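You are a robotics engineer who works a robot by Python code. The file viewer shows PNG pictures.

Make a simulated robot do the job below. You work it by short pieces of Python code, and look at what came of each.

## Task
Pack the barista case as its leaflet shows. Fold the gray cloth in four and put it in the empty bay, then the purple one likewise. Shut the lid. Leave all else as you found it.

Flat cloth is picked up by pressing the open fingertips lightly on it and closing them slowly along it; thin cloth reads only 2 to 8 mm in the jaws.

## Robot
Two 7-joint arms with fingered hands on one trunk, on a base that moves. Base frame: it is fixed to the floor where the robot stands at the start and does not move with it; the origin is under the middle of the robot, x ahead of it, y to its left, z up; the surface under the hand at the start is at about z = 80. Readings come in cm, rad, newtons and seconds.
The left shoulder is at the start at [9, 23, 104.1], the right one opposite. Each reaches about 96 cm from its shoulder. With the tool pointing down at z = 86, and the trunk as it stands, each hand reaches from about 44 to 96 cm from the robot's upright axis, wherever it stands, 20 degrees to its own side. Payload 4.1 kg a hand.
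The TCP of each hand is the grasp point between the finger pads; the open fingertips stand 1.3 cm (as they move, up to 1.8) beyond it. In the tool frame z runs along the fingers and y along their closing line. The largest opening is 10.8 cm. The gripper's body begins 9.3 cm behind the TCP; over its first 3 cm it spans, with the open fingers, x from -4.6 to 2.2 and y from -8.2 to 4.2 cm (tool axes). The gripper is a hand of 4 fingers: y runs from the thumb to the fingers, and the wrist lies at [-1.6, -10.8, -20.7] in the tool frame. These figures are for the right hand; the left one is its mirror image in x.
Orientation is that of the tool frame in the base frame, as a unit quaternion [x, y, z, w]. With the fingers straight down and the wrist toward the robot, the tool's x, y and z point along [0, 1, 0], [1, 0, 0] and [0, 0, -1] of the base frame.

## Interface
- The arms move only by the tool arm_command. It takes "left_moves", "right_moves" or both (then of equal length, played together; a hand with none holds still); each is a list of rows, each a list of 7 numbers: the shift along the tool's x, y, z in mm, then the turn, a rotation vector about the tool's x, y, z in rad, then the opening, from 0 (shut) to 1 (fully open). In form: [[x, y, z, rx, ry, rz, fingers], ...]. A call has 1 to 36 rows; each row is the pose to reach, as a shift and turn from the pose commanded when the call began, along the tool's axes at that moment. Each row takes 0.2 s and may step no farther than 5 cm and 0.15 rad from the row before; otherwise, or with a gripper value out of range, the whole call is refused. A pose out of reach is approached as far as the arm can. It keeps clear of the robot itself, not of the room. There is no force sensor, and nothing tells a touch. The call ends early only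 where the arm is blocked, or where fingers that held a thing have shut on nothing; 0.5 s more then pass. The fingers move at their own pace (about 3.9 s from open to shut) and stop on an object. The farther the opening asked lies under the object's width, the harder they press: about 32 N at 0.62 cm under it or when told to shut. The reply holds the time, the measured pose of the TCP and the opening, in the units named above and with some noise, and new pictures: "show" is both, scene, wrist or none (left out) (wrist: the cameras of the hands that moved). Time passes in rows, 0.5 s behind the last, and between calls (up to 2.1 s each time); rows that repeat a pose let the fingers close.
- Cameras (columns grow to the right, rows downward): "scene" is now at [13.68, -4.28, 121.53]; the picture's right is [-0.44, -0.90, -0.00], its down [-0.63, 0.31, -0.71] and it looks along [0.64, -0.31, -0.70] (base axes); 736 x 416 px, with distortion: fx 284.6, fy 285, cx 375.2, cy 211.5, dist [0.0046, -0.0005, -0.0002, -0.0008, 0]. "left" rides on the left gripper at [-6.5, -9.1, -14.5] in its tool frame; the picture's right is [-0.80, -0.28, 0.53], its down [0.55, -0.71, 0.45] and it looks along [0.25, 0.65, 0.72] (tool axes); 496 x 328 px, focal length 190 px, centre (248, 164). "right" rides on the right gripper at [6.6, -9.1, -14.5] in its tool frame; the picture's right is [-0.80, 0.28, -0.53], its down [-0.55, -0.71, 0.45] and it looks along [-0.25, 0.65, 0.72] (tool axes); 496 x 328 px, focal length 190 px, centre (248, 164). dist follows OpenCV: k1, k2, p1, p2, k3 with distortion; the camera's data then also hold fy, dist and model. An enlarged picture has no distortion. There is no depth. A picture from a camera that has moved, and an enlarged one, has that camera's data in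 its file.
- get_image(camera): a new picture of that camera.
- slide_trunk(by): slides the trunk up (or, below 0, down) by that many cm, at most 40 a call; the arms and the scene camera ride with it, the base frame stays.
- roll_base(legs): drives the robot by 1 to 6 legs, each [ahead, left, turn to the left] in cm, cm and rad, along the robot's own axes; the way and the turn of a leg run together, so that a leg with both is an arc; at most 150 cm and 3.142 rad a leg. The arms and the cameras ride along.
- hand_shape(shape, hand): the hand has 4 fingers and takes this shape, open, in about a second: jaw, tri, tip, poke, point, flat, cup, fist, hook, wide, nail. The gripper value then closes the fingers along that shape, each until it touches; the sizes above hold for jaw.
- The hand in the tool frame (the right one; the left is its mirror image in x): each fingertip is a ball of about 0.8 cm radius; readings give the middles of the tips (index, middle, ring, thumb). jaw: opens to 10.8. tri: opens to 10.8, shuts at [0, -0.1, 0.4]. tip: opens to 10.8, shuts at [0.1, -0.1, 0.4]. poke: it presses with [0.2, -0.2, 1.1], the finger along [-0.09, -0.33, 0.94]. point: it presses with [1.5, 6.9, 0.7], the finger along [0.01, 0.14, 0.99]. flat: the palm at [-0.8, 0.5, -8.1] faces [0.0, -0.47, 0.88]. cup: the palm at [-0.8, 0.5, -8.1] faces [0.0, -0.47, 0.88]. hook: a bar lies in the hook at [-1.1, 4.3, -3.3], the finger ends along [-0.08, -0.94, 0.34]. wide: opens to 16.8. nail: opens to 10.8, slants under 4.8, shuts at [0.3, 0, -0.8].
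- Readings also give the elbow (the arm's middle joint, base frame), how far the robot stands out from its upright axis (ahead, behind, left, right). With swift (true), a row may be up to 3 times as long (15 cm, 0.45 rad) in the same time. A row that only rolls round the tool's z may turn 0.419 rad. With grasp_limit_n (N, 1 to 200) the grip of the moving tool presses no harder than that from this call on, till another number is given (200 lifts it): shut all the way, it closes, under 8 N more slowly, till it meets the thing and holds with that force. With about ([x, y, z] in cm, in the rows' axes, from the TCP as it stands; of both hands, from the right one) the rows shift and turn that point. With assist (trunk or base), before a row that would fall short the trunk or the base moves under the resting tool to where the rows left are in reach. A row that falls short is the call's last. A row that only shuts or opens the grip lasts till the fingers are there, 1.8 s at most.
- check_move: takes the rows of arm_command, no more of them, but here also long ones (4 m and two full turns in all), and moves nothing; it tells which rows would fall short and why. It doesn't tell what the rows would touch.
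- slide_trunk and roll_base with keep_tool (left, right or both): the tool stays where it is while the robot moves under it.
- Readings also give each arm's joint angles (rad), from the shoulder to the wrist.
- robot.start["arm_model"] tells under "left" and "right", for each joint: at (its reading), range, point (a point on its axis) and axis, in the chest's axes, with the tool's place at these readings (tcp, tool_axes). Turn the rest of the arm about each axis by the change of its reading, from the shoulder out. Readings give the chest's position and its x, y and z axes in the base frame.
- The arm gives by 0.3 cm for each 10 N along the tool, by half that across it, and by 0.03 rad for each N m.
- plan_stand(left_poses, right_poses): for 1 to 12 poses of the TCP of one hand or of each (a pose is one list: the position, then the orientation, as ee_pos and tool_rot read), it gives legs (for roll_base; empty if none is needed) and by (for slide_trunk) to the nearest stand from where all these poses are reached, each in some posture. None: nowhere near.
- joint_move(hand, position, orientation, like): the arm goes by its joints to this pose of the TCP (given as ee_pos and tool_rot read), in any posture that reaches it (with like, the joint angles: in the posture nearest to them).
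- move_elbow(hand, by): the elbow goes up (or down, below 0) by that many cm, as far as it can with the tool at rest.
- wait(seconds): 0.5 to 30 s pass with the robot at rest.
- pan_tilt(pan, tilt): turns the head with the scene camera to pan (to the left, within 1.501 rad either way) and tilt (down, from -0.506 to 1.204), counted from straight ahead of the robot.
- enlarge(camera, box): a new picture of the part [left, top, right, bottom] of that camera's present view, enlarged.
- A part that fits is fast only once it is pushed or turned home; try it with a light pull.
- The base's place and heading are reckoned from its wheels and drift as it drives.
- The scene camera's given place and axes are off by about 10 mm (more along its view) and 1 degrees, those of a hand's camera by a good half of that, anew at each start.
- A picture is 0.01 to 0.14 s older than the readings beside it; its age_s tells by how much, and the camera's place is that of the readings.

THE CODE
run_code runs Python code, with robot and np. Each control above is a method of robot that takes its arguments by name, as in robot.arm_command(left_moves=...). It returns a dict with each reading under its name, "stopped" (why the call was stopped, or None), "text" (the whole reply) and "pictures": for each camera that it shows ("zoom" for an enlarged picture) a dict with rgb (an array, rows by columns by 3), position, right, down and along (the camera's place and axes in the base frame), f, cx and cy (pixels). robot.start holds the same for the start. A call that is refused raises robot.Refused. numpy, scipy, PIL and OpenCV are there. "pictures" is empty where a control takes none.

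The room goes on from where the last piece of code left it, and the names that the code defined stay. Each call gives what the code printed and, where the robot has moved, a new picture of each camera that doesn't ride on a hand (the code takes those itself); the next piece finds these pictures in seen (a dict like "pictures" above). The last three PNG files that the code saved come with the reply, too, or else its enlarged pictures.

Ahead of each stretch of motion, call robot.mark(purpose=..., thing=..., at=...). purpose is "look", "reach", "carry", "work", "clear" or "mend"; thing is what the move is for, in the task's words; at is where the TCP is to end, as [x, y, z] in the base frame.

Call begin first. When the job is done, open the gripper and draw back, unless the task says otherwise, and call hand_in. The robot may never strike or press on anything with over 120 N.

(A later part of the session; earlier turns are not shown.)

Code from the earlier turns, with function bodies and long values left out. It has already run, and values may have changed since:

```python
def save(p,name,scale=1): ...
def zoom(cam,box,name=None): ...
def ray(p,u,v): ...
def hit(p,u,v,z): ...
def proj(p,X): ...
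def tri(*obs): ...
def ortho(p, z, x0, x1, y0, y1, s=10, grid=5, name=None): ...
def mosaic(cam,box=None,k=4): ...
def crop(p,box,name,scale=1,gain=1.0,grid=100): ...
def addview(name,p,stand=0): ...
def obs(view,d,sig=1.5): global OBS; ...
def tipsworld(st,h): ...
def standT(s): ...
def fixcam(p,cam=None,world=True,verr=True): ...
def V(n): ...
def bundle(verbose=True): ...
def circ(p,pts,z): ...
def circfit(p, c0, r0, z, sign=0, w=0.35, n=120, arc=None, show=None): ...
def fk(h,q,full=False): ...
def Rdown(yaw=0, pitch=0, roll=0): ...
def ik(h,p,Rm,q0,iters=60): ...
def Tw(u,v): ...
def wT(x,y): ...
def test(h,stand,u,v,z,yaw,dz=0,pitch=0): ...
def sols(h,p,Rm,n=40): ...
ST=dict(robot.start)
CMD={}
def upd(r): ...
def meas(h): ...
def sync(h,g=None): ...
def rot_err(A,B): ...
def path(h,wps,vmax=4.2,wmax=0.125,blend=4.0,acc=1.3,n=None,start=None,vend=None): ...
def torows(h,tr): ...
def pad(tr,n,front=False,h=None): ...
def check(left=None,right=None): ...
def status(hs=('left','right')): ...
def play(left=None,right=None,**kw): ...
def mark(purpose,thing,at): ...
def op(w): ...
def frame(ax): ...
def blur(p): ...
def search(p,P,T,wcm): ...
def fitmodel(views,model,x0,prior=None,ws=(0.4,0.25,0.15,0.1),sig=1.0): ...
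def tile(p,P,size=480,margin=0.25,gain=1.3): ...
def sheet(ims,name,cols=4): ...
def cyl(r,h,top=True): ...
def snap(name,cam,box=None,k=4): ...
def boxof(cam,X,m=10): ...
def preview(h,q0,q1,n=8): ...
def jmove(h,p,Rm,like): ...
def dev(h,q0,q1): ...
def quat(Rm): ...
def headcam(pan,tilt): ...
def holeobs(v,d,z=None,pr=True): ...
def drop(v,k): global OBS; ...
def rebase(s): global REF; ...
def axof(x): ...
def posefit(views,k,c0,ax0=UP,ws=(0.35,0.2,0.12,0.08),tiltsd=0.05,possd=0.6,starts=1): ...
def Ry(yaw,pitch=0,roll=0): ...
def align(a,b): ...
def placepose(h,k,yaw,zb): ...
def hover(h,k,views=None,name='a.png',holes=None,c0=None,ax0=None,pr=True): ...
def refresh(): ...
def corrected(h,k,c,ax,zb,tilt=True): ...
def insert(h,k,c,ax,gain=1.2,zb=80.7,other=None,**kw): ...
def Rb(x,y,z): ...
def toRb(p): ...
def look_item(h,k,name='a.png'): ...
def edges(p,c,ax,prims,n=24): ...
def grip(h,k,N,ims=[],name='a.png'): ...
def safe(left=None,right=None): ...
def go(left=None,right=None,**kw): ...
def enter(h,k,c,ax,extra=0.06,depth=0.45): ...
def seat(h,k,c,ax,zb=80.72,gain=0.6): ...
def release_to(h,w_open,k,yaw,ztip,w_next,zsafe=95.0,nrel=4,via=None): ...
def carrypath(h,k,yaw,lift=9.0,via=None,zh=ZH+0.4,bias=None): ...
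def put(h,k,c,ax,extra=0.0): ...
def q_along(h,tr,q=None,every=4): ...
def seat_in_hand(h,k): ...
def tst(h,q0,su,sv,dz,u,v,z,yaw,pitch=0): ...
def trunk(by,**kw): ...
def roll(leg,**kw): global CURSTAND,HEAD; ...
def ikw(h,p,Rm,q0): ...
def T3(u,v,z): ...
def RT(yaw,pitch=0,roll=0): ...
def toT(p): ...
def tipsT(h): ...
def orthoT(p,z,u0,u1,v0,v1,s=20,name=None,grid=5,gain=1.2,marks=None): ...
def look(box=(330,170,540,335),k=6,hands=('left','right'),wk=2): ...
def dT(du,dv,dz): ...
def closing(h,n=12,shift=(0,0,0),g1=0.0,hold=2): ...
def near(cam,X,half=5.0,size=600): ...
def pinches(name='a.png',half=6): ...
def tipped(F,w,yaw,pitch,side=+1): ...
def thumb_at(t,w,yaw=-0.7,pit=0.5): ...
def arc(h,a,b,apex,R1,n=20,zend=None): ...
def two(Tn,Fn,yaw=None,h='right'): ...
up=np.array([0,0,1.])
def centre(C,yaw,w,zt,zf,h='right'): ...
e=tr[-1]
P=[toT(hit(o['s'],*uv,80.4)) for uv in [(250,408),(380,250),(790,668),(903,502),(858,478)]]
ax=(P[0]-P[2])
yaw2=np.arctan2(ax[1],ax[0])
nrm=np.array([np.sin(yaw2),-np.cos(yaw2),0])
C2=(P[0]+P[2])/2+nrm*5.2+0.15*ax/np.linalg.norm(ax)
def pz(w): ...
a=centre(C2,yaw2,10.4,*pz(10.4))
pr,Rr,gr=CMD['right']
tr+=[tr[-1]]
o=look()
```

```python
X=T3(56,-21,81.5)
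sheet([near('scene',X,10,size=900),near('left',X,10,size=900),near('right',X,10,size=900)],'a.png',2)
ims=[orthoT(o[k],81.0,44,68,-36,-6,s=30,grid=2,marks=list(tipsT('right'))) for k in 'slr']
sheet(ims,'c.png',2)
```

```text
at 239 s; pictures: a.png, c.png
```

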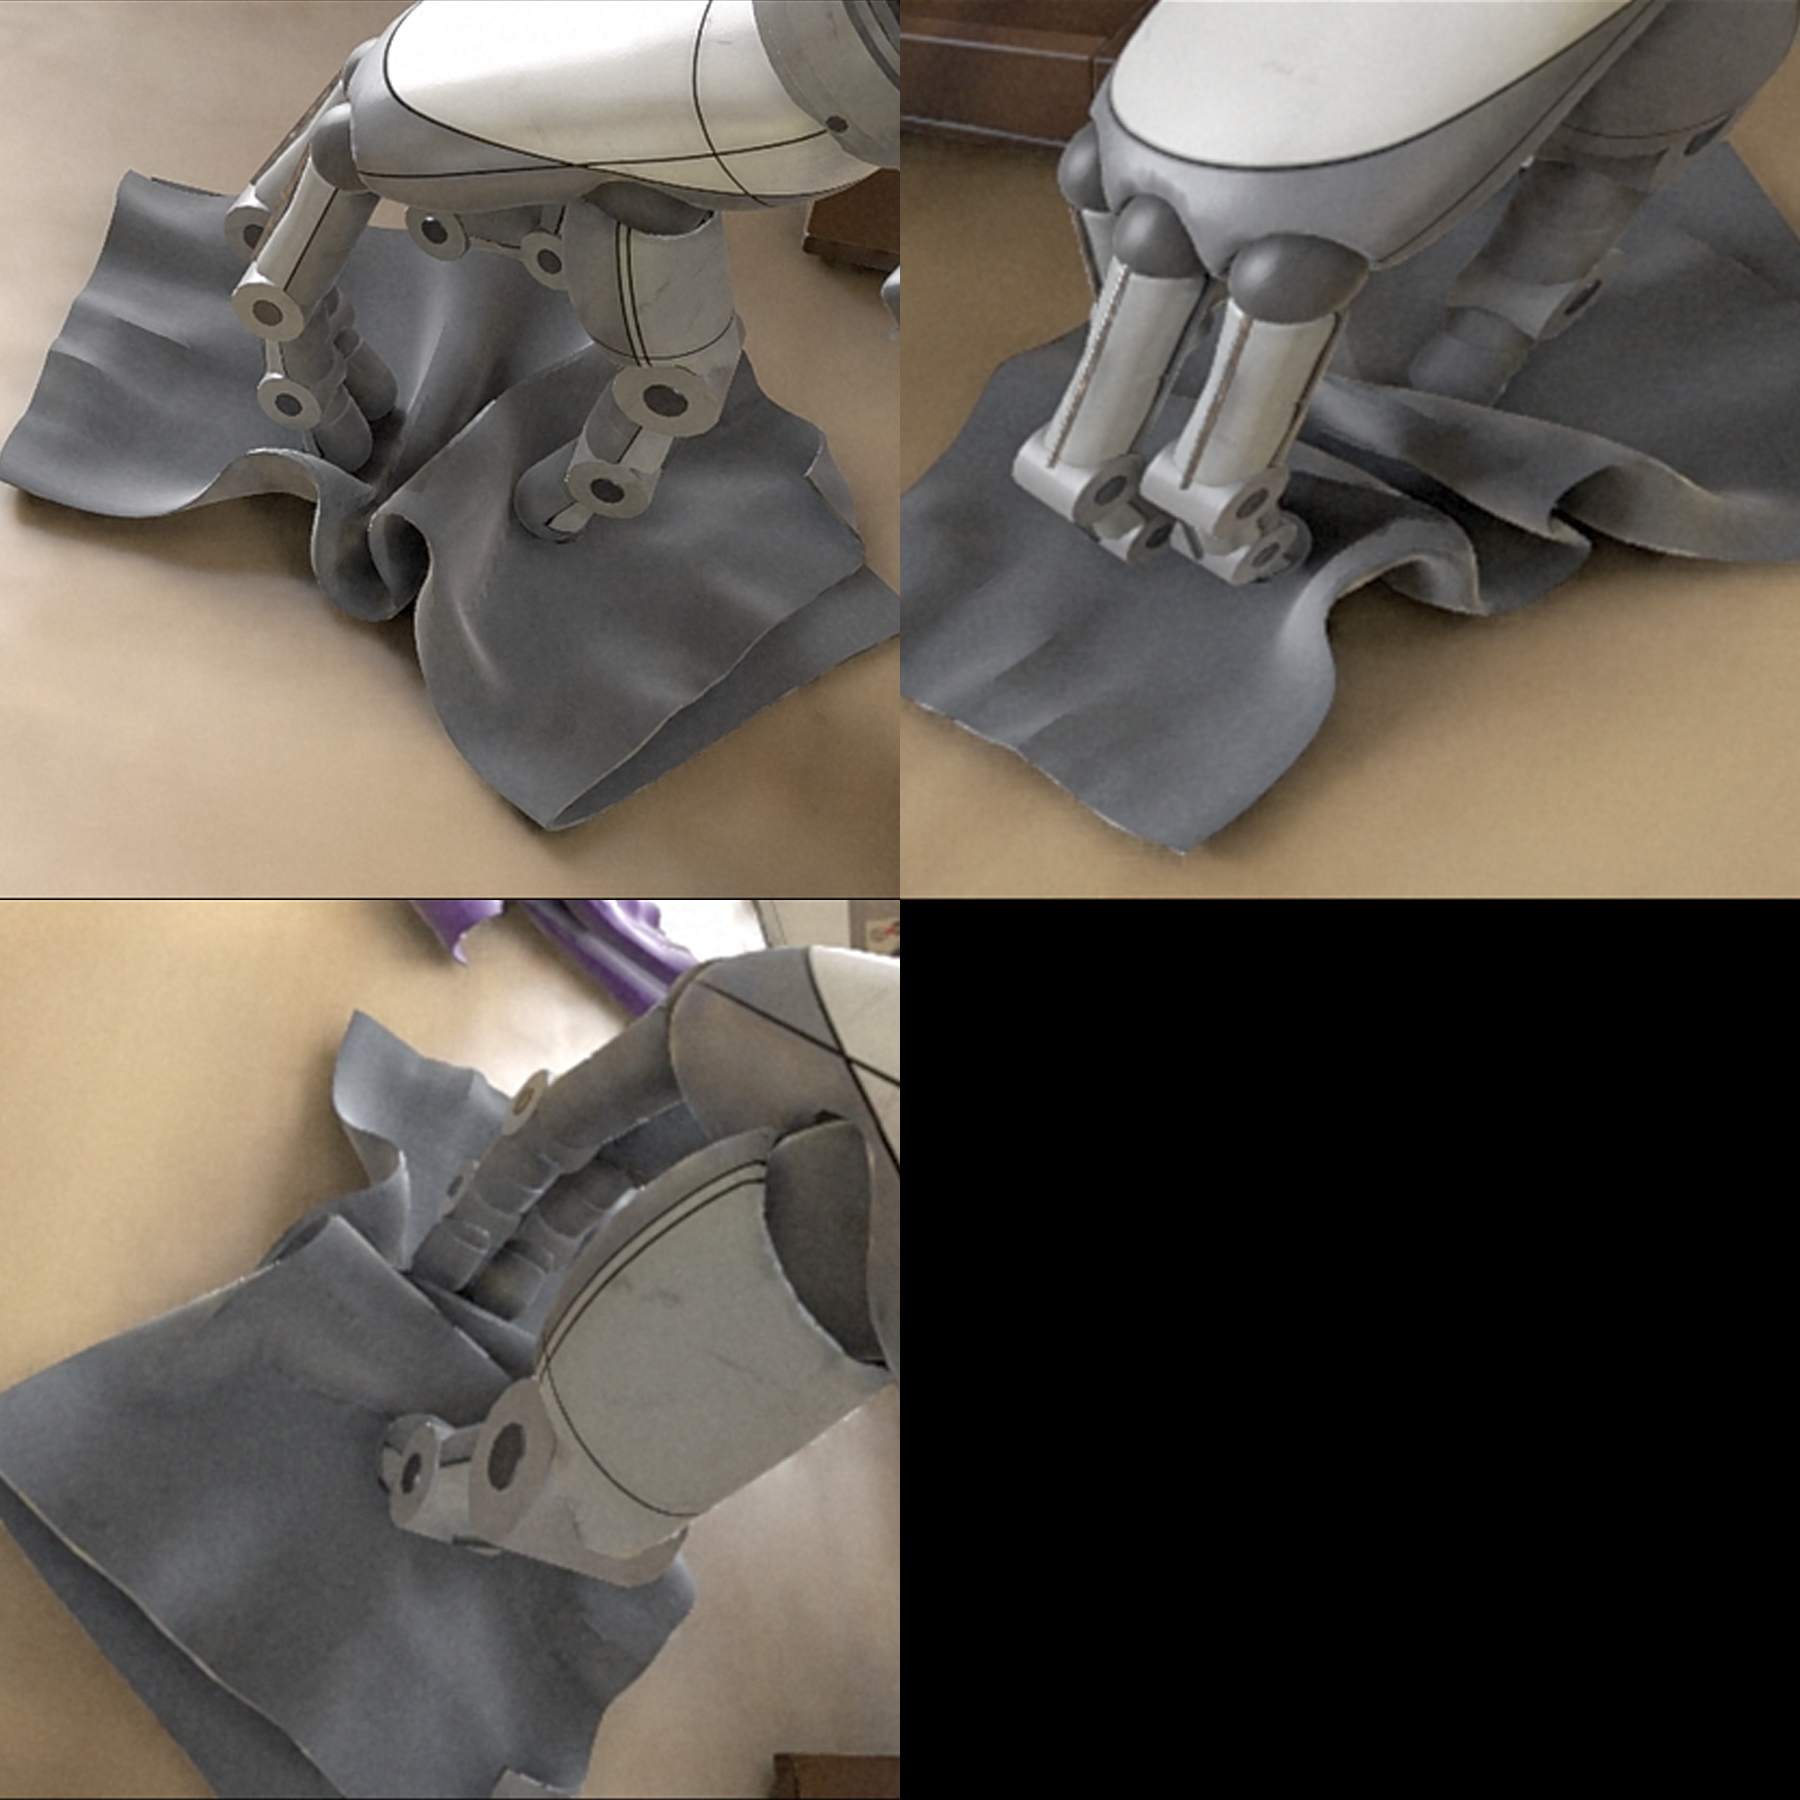

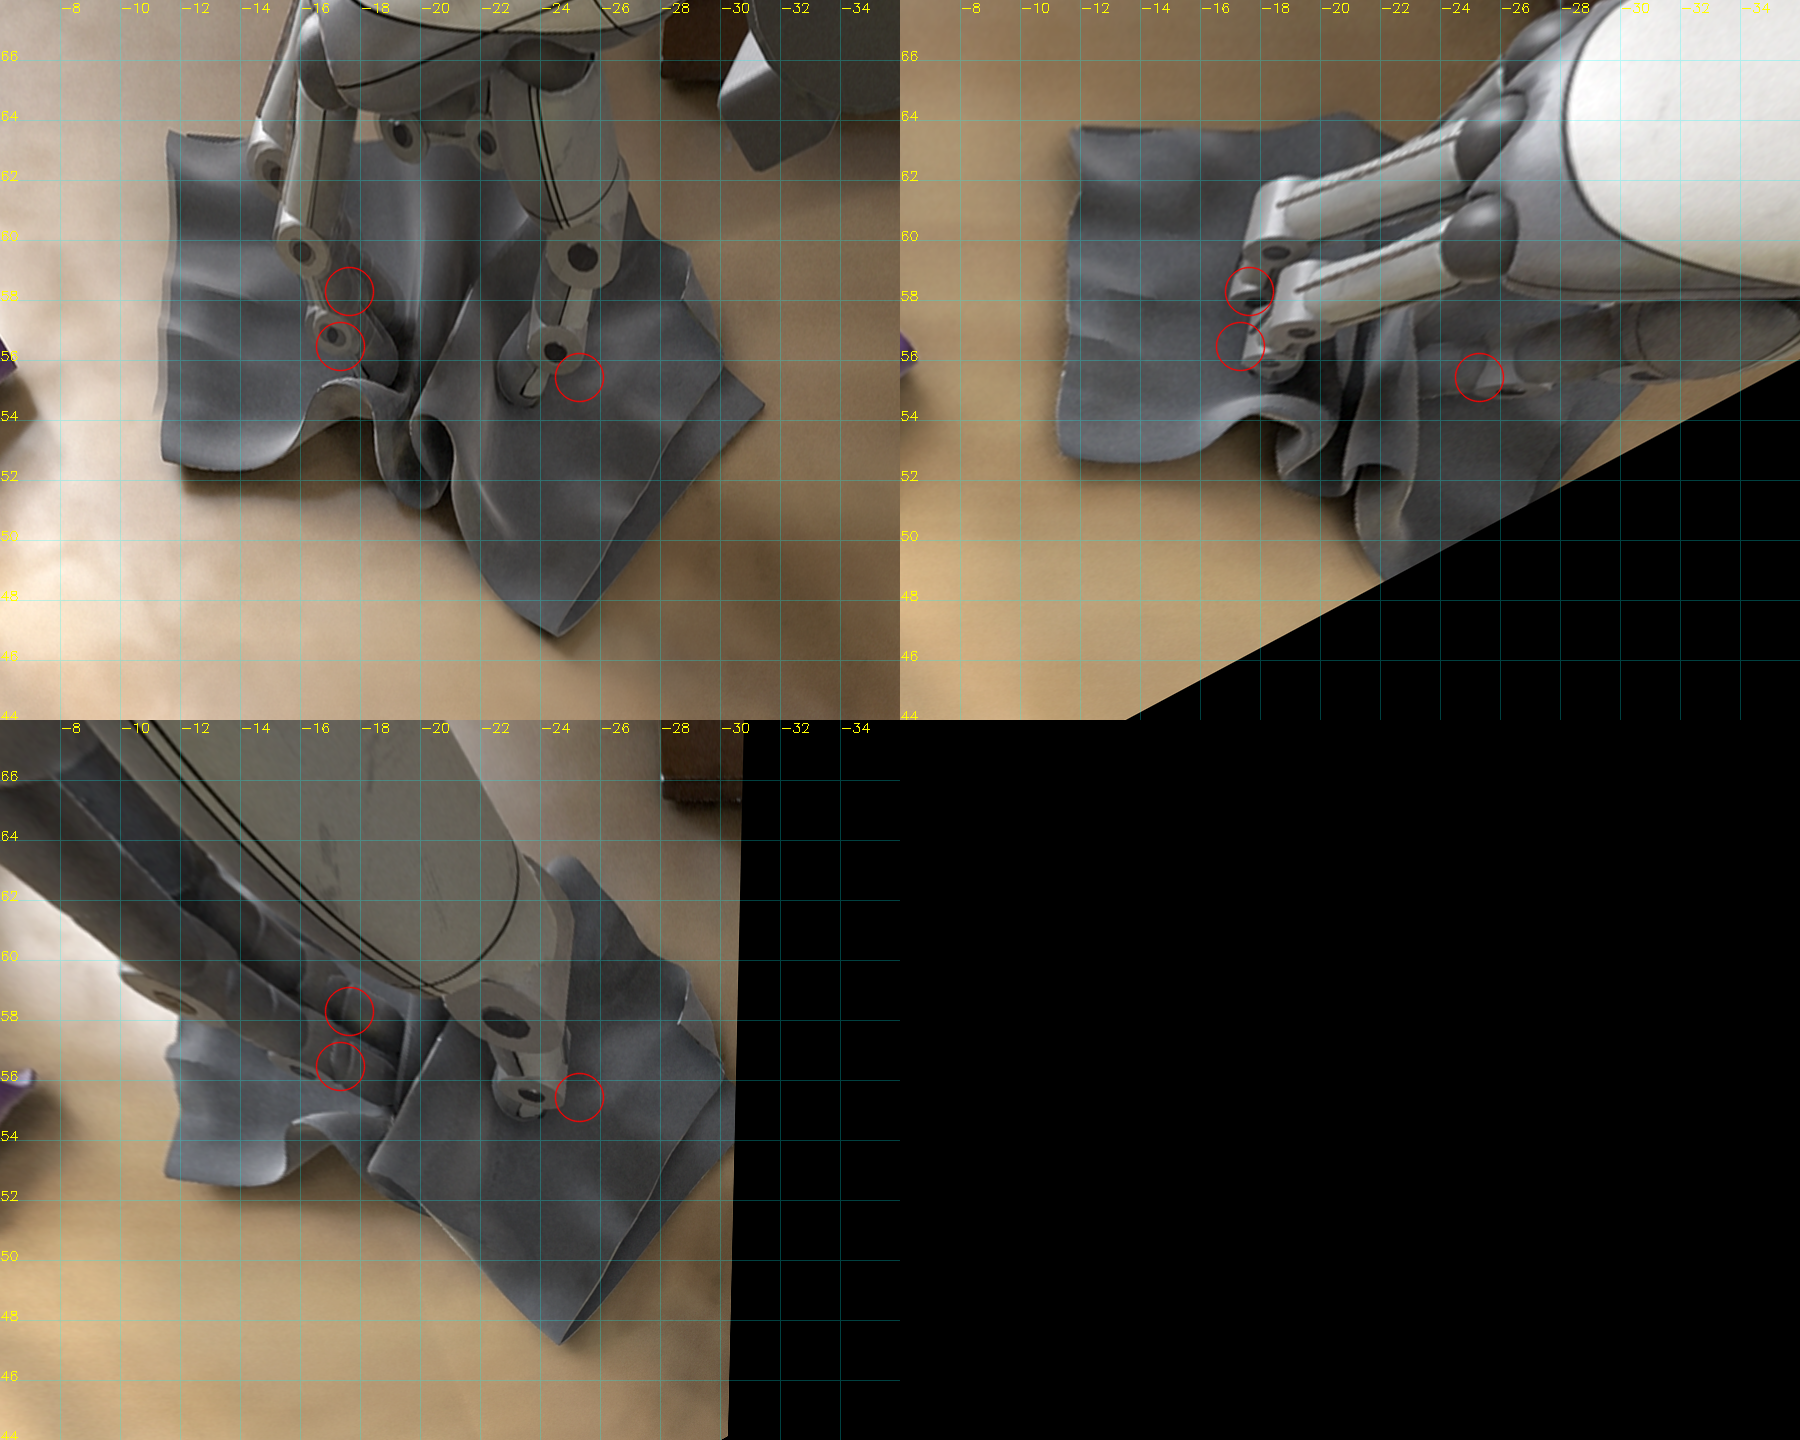

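```python
r=upd(robot.wait(seconds=0.5)); status(); print(tipsT('right'),ST['right_fingertips'])
sheet([near('scene',X,10,size=900),near('left',X,10,size=900)],'a.png',2)
```

```text
left [56.86 -3.29 96.2 ] dp [-0.18  0.17  0.2 ] dr [ 0.0017  0.0011 -0.0014] w 7.03 q [ 0.93  1.2  -0.62  1.69 -1.87  1.23 -2.83] elb [25.7, 26.8, 109.8]
right [ 52.97 -28.38  81.38] dp [0.02 0.01 0.13] dr [ 0.0002  0.0005 -0.0047] w 3.53 q [ 1.58  0.65 -1.8   1.7   1.55 -0.4   0.1 ] elb [29.8, -62.7, 117.8]
[[ 55.99 -18.81  80.93]
 [ 57.81 -19.03  80.94]
 [ 55.68 -23.55  81.08]] [[0.91, 2.26, 0.48], [-0.9, 2.57, 0.47], [-2.73, -0.65, -6.59], [-0.15, -2.37, 0.27]]
at 239 s; pictures: scene, a.png
```

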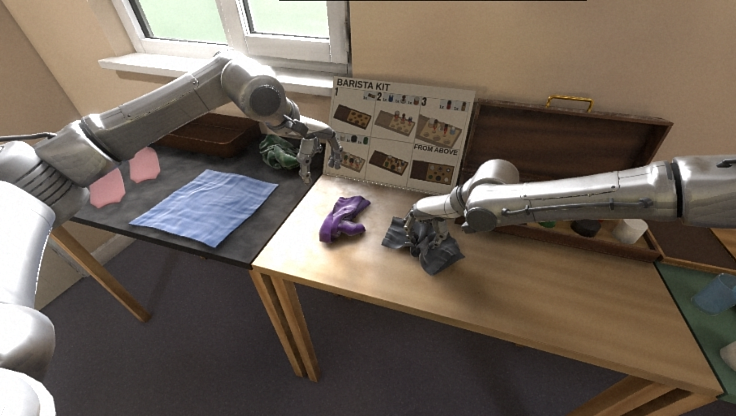

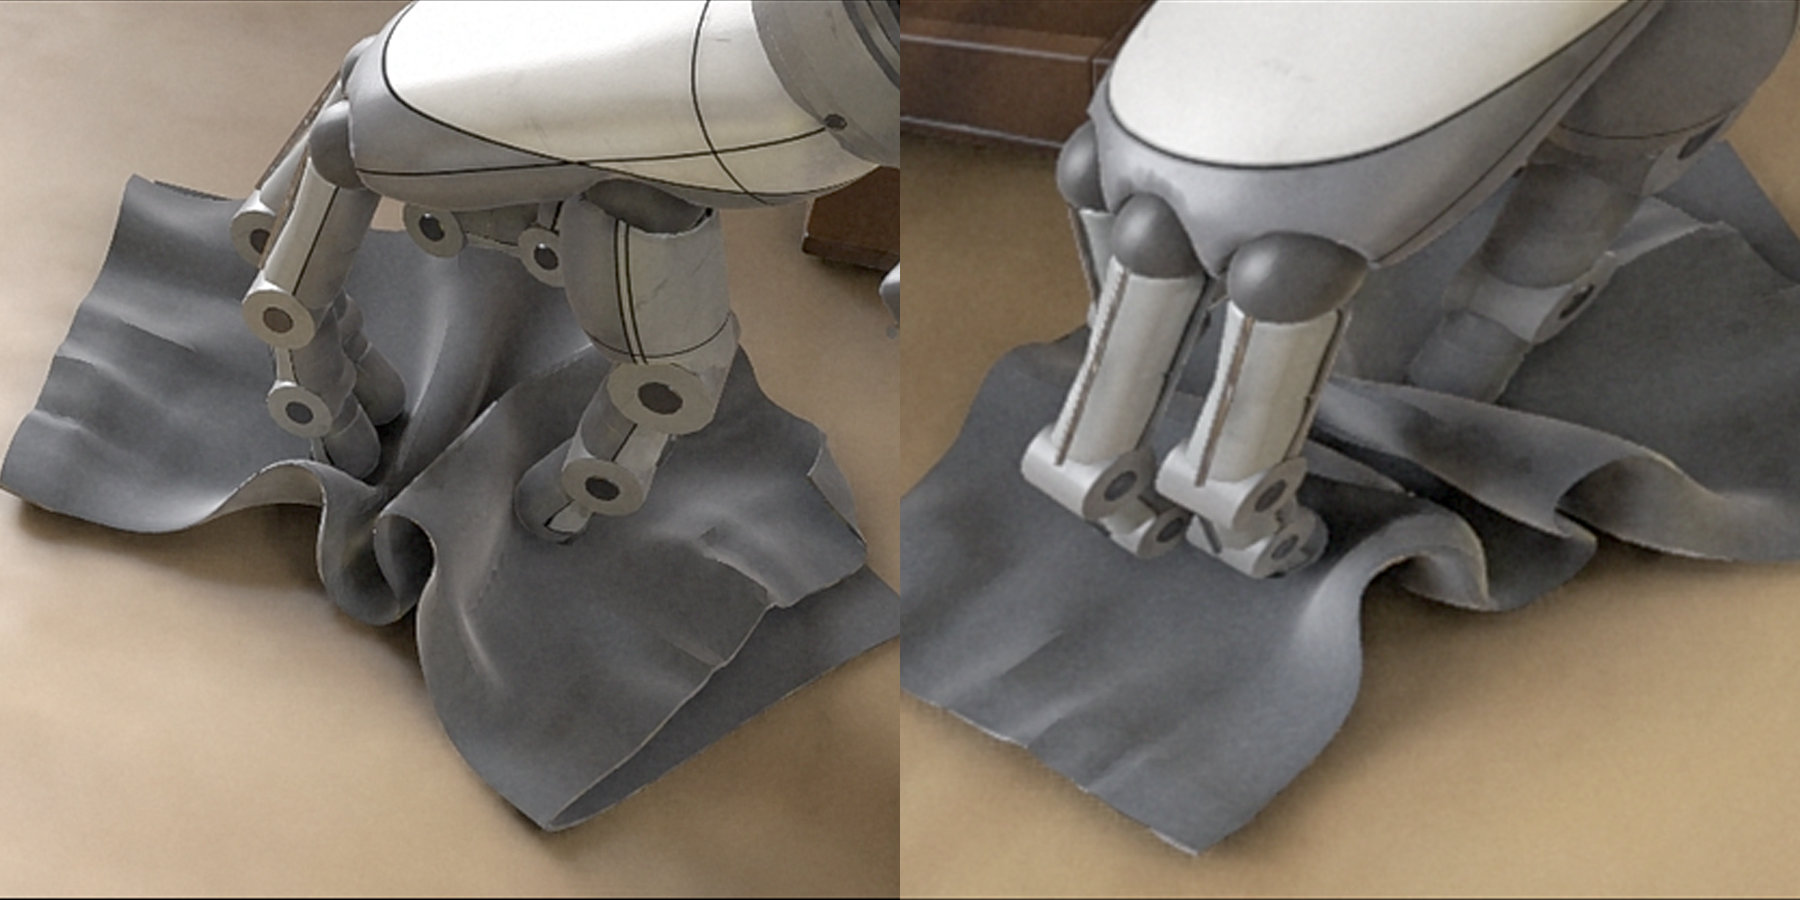

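```python
tr=[centre(C2,yaw2,w,*pz(w)) for w in np.arange(4.0,10.3,0.44)]
mark('mend','gray cloth',tr[-1][0])
try: go(right=tr)
except RuntimeError as ex: print(ex)
print(tipsT('right'),ST['right_fingertips'])
o=look()
ims=[orthoT(o[k],80.5,44,68,-38,-6,s=30,grid=2,marks=list(tipsT('right'))) for k in 'slr']
sheet(ims,'c.png',2)
```

```text
right [ 52.96 -28.39  81.29] dp [ 0.01 -0.    0.14] dr [ 0.0039 -0.0028 -0.0047] w 10.36 q [ 1.58  0.65 -1.8   1.7   1.54 -0.4   0.11] elb [29.7, -62.8, 117.7]
[[ 57.08 -15.42  80.94]
 [ 58.83 -15.69  80.98]
 [ 55.13 -27.48  80.98]] [[0.83, 5.83, 0.43], [-0.92, 6.07, 0.4], [-2.66, -0.7, -5.97], [-0.75, -6.28, 0.22]]
views 66
at 244 s; pictures: scene, a.png, b.png, c.png
```

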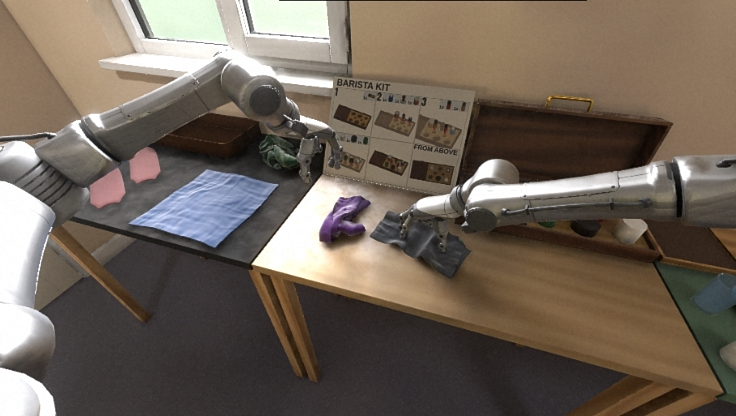

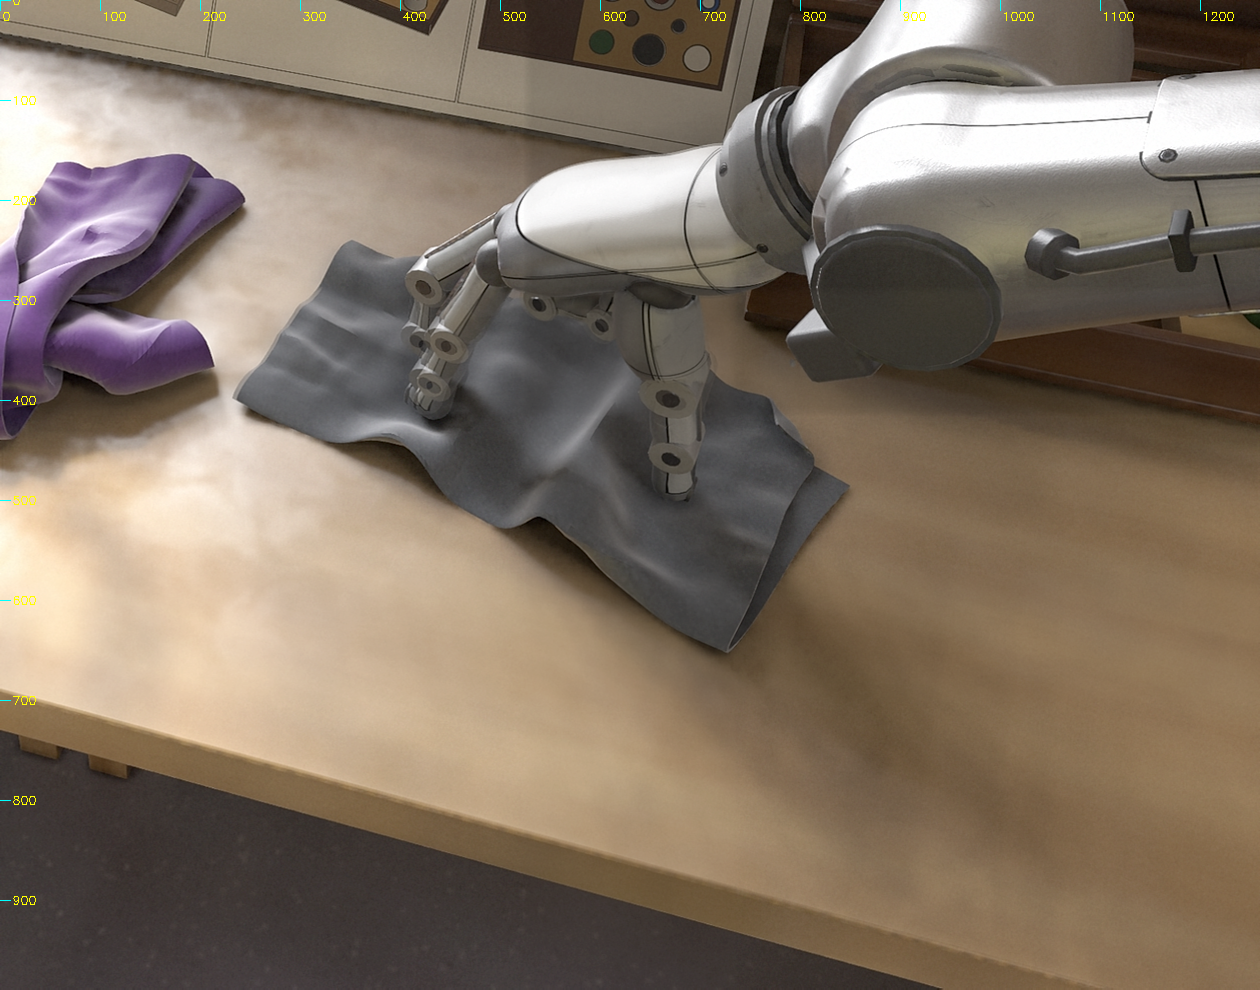

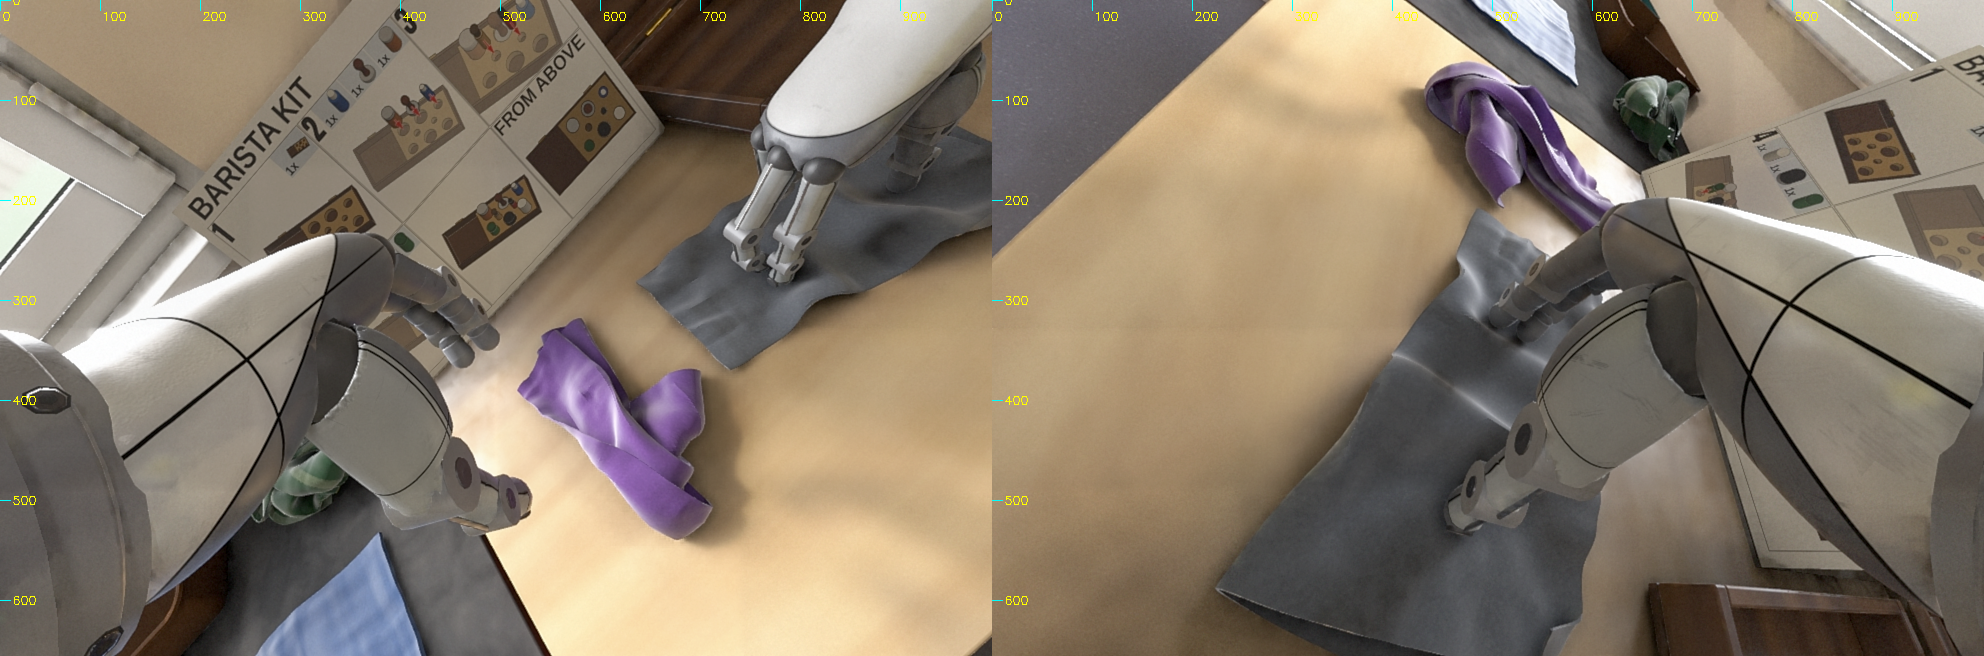

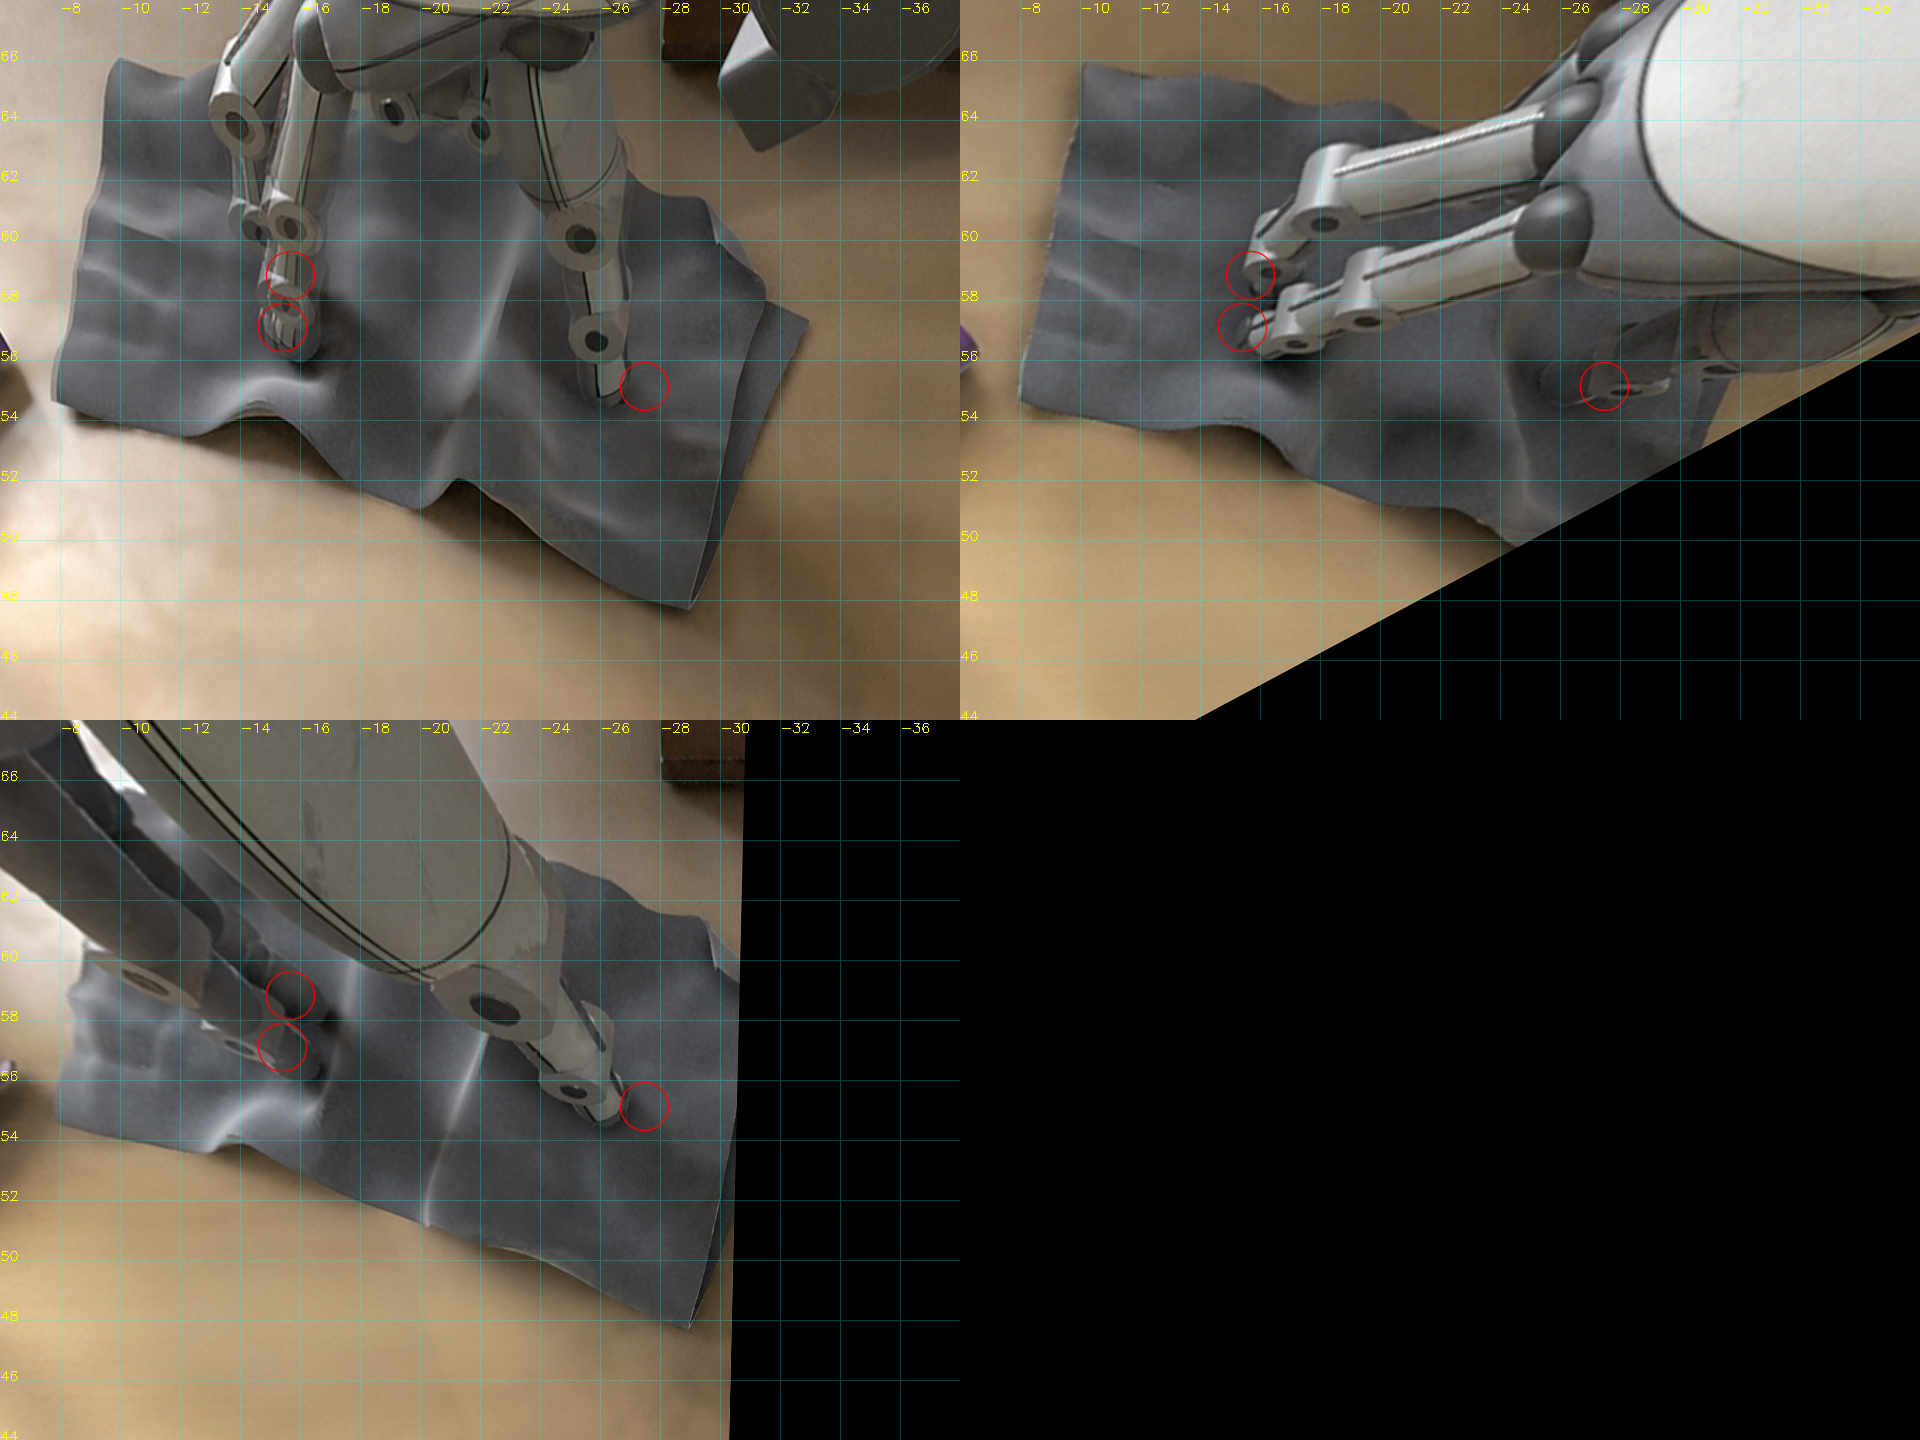

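```python
o=look()
ims=[orthoT(o[k],80.5,44,68,-38,-6,s=30,grid=2,marks=list(tipsT('right'))) for k in 'slr']
sheet(ims,'c.png',2)
r=robot.get_image(camera='right'); print(r['text'][:1500])
```

```text
views 67
taken
at 244 s; pictures: a.png, b.png, c.png
```

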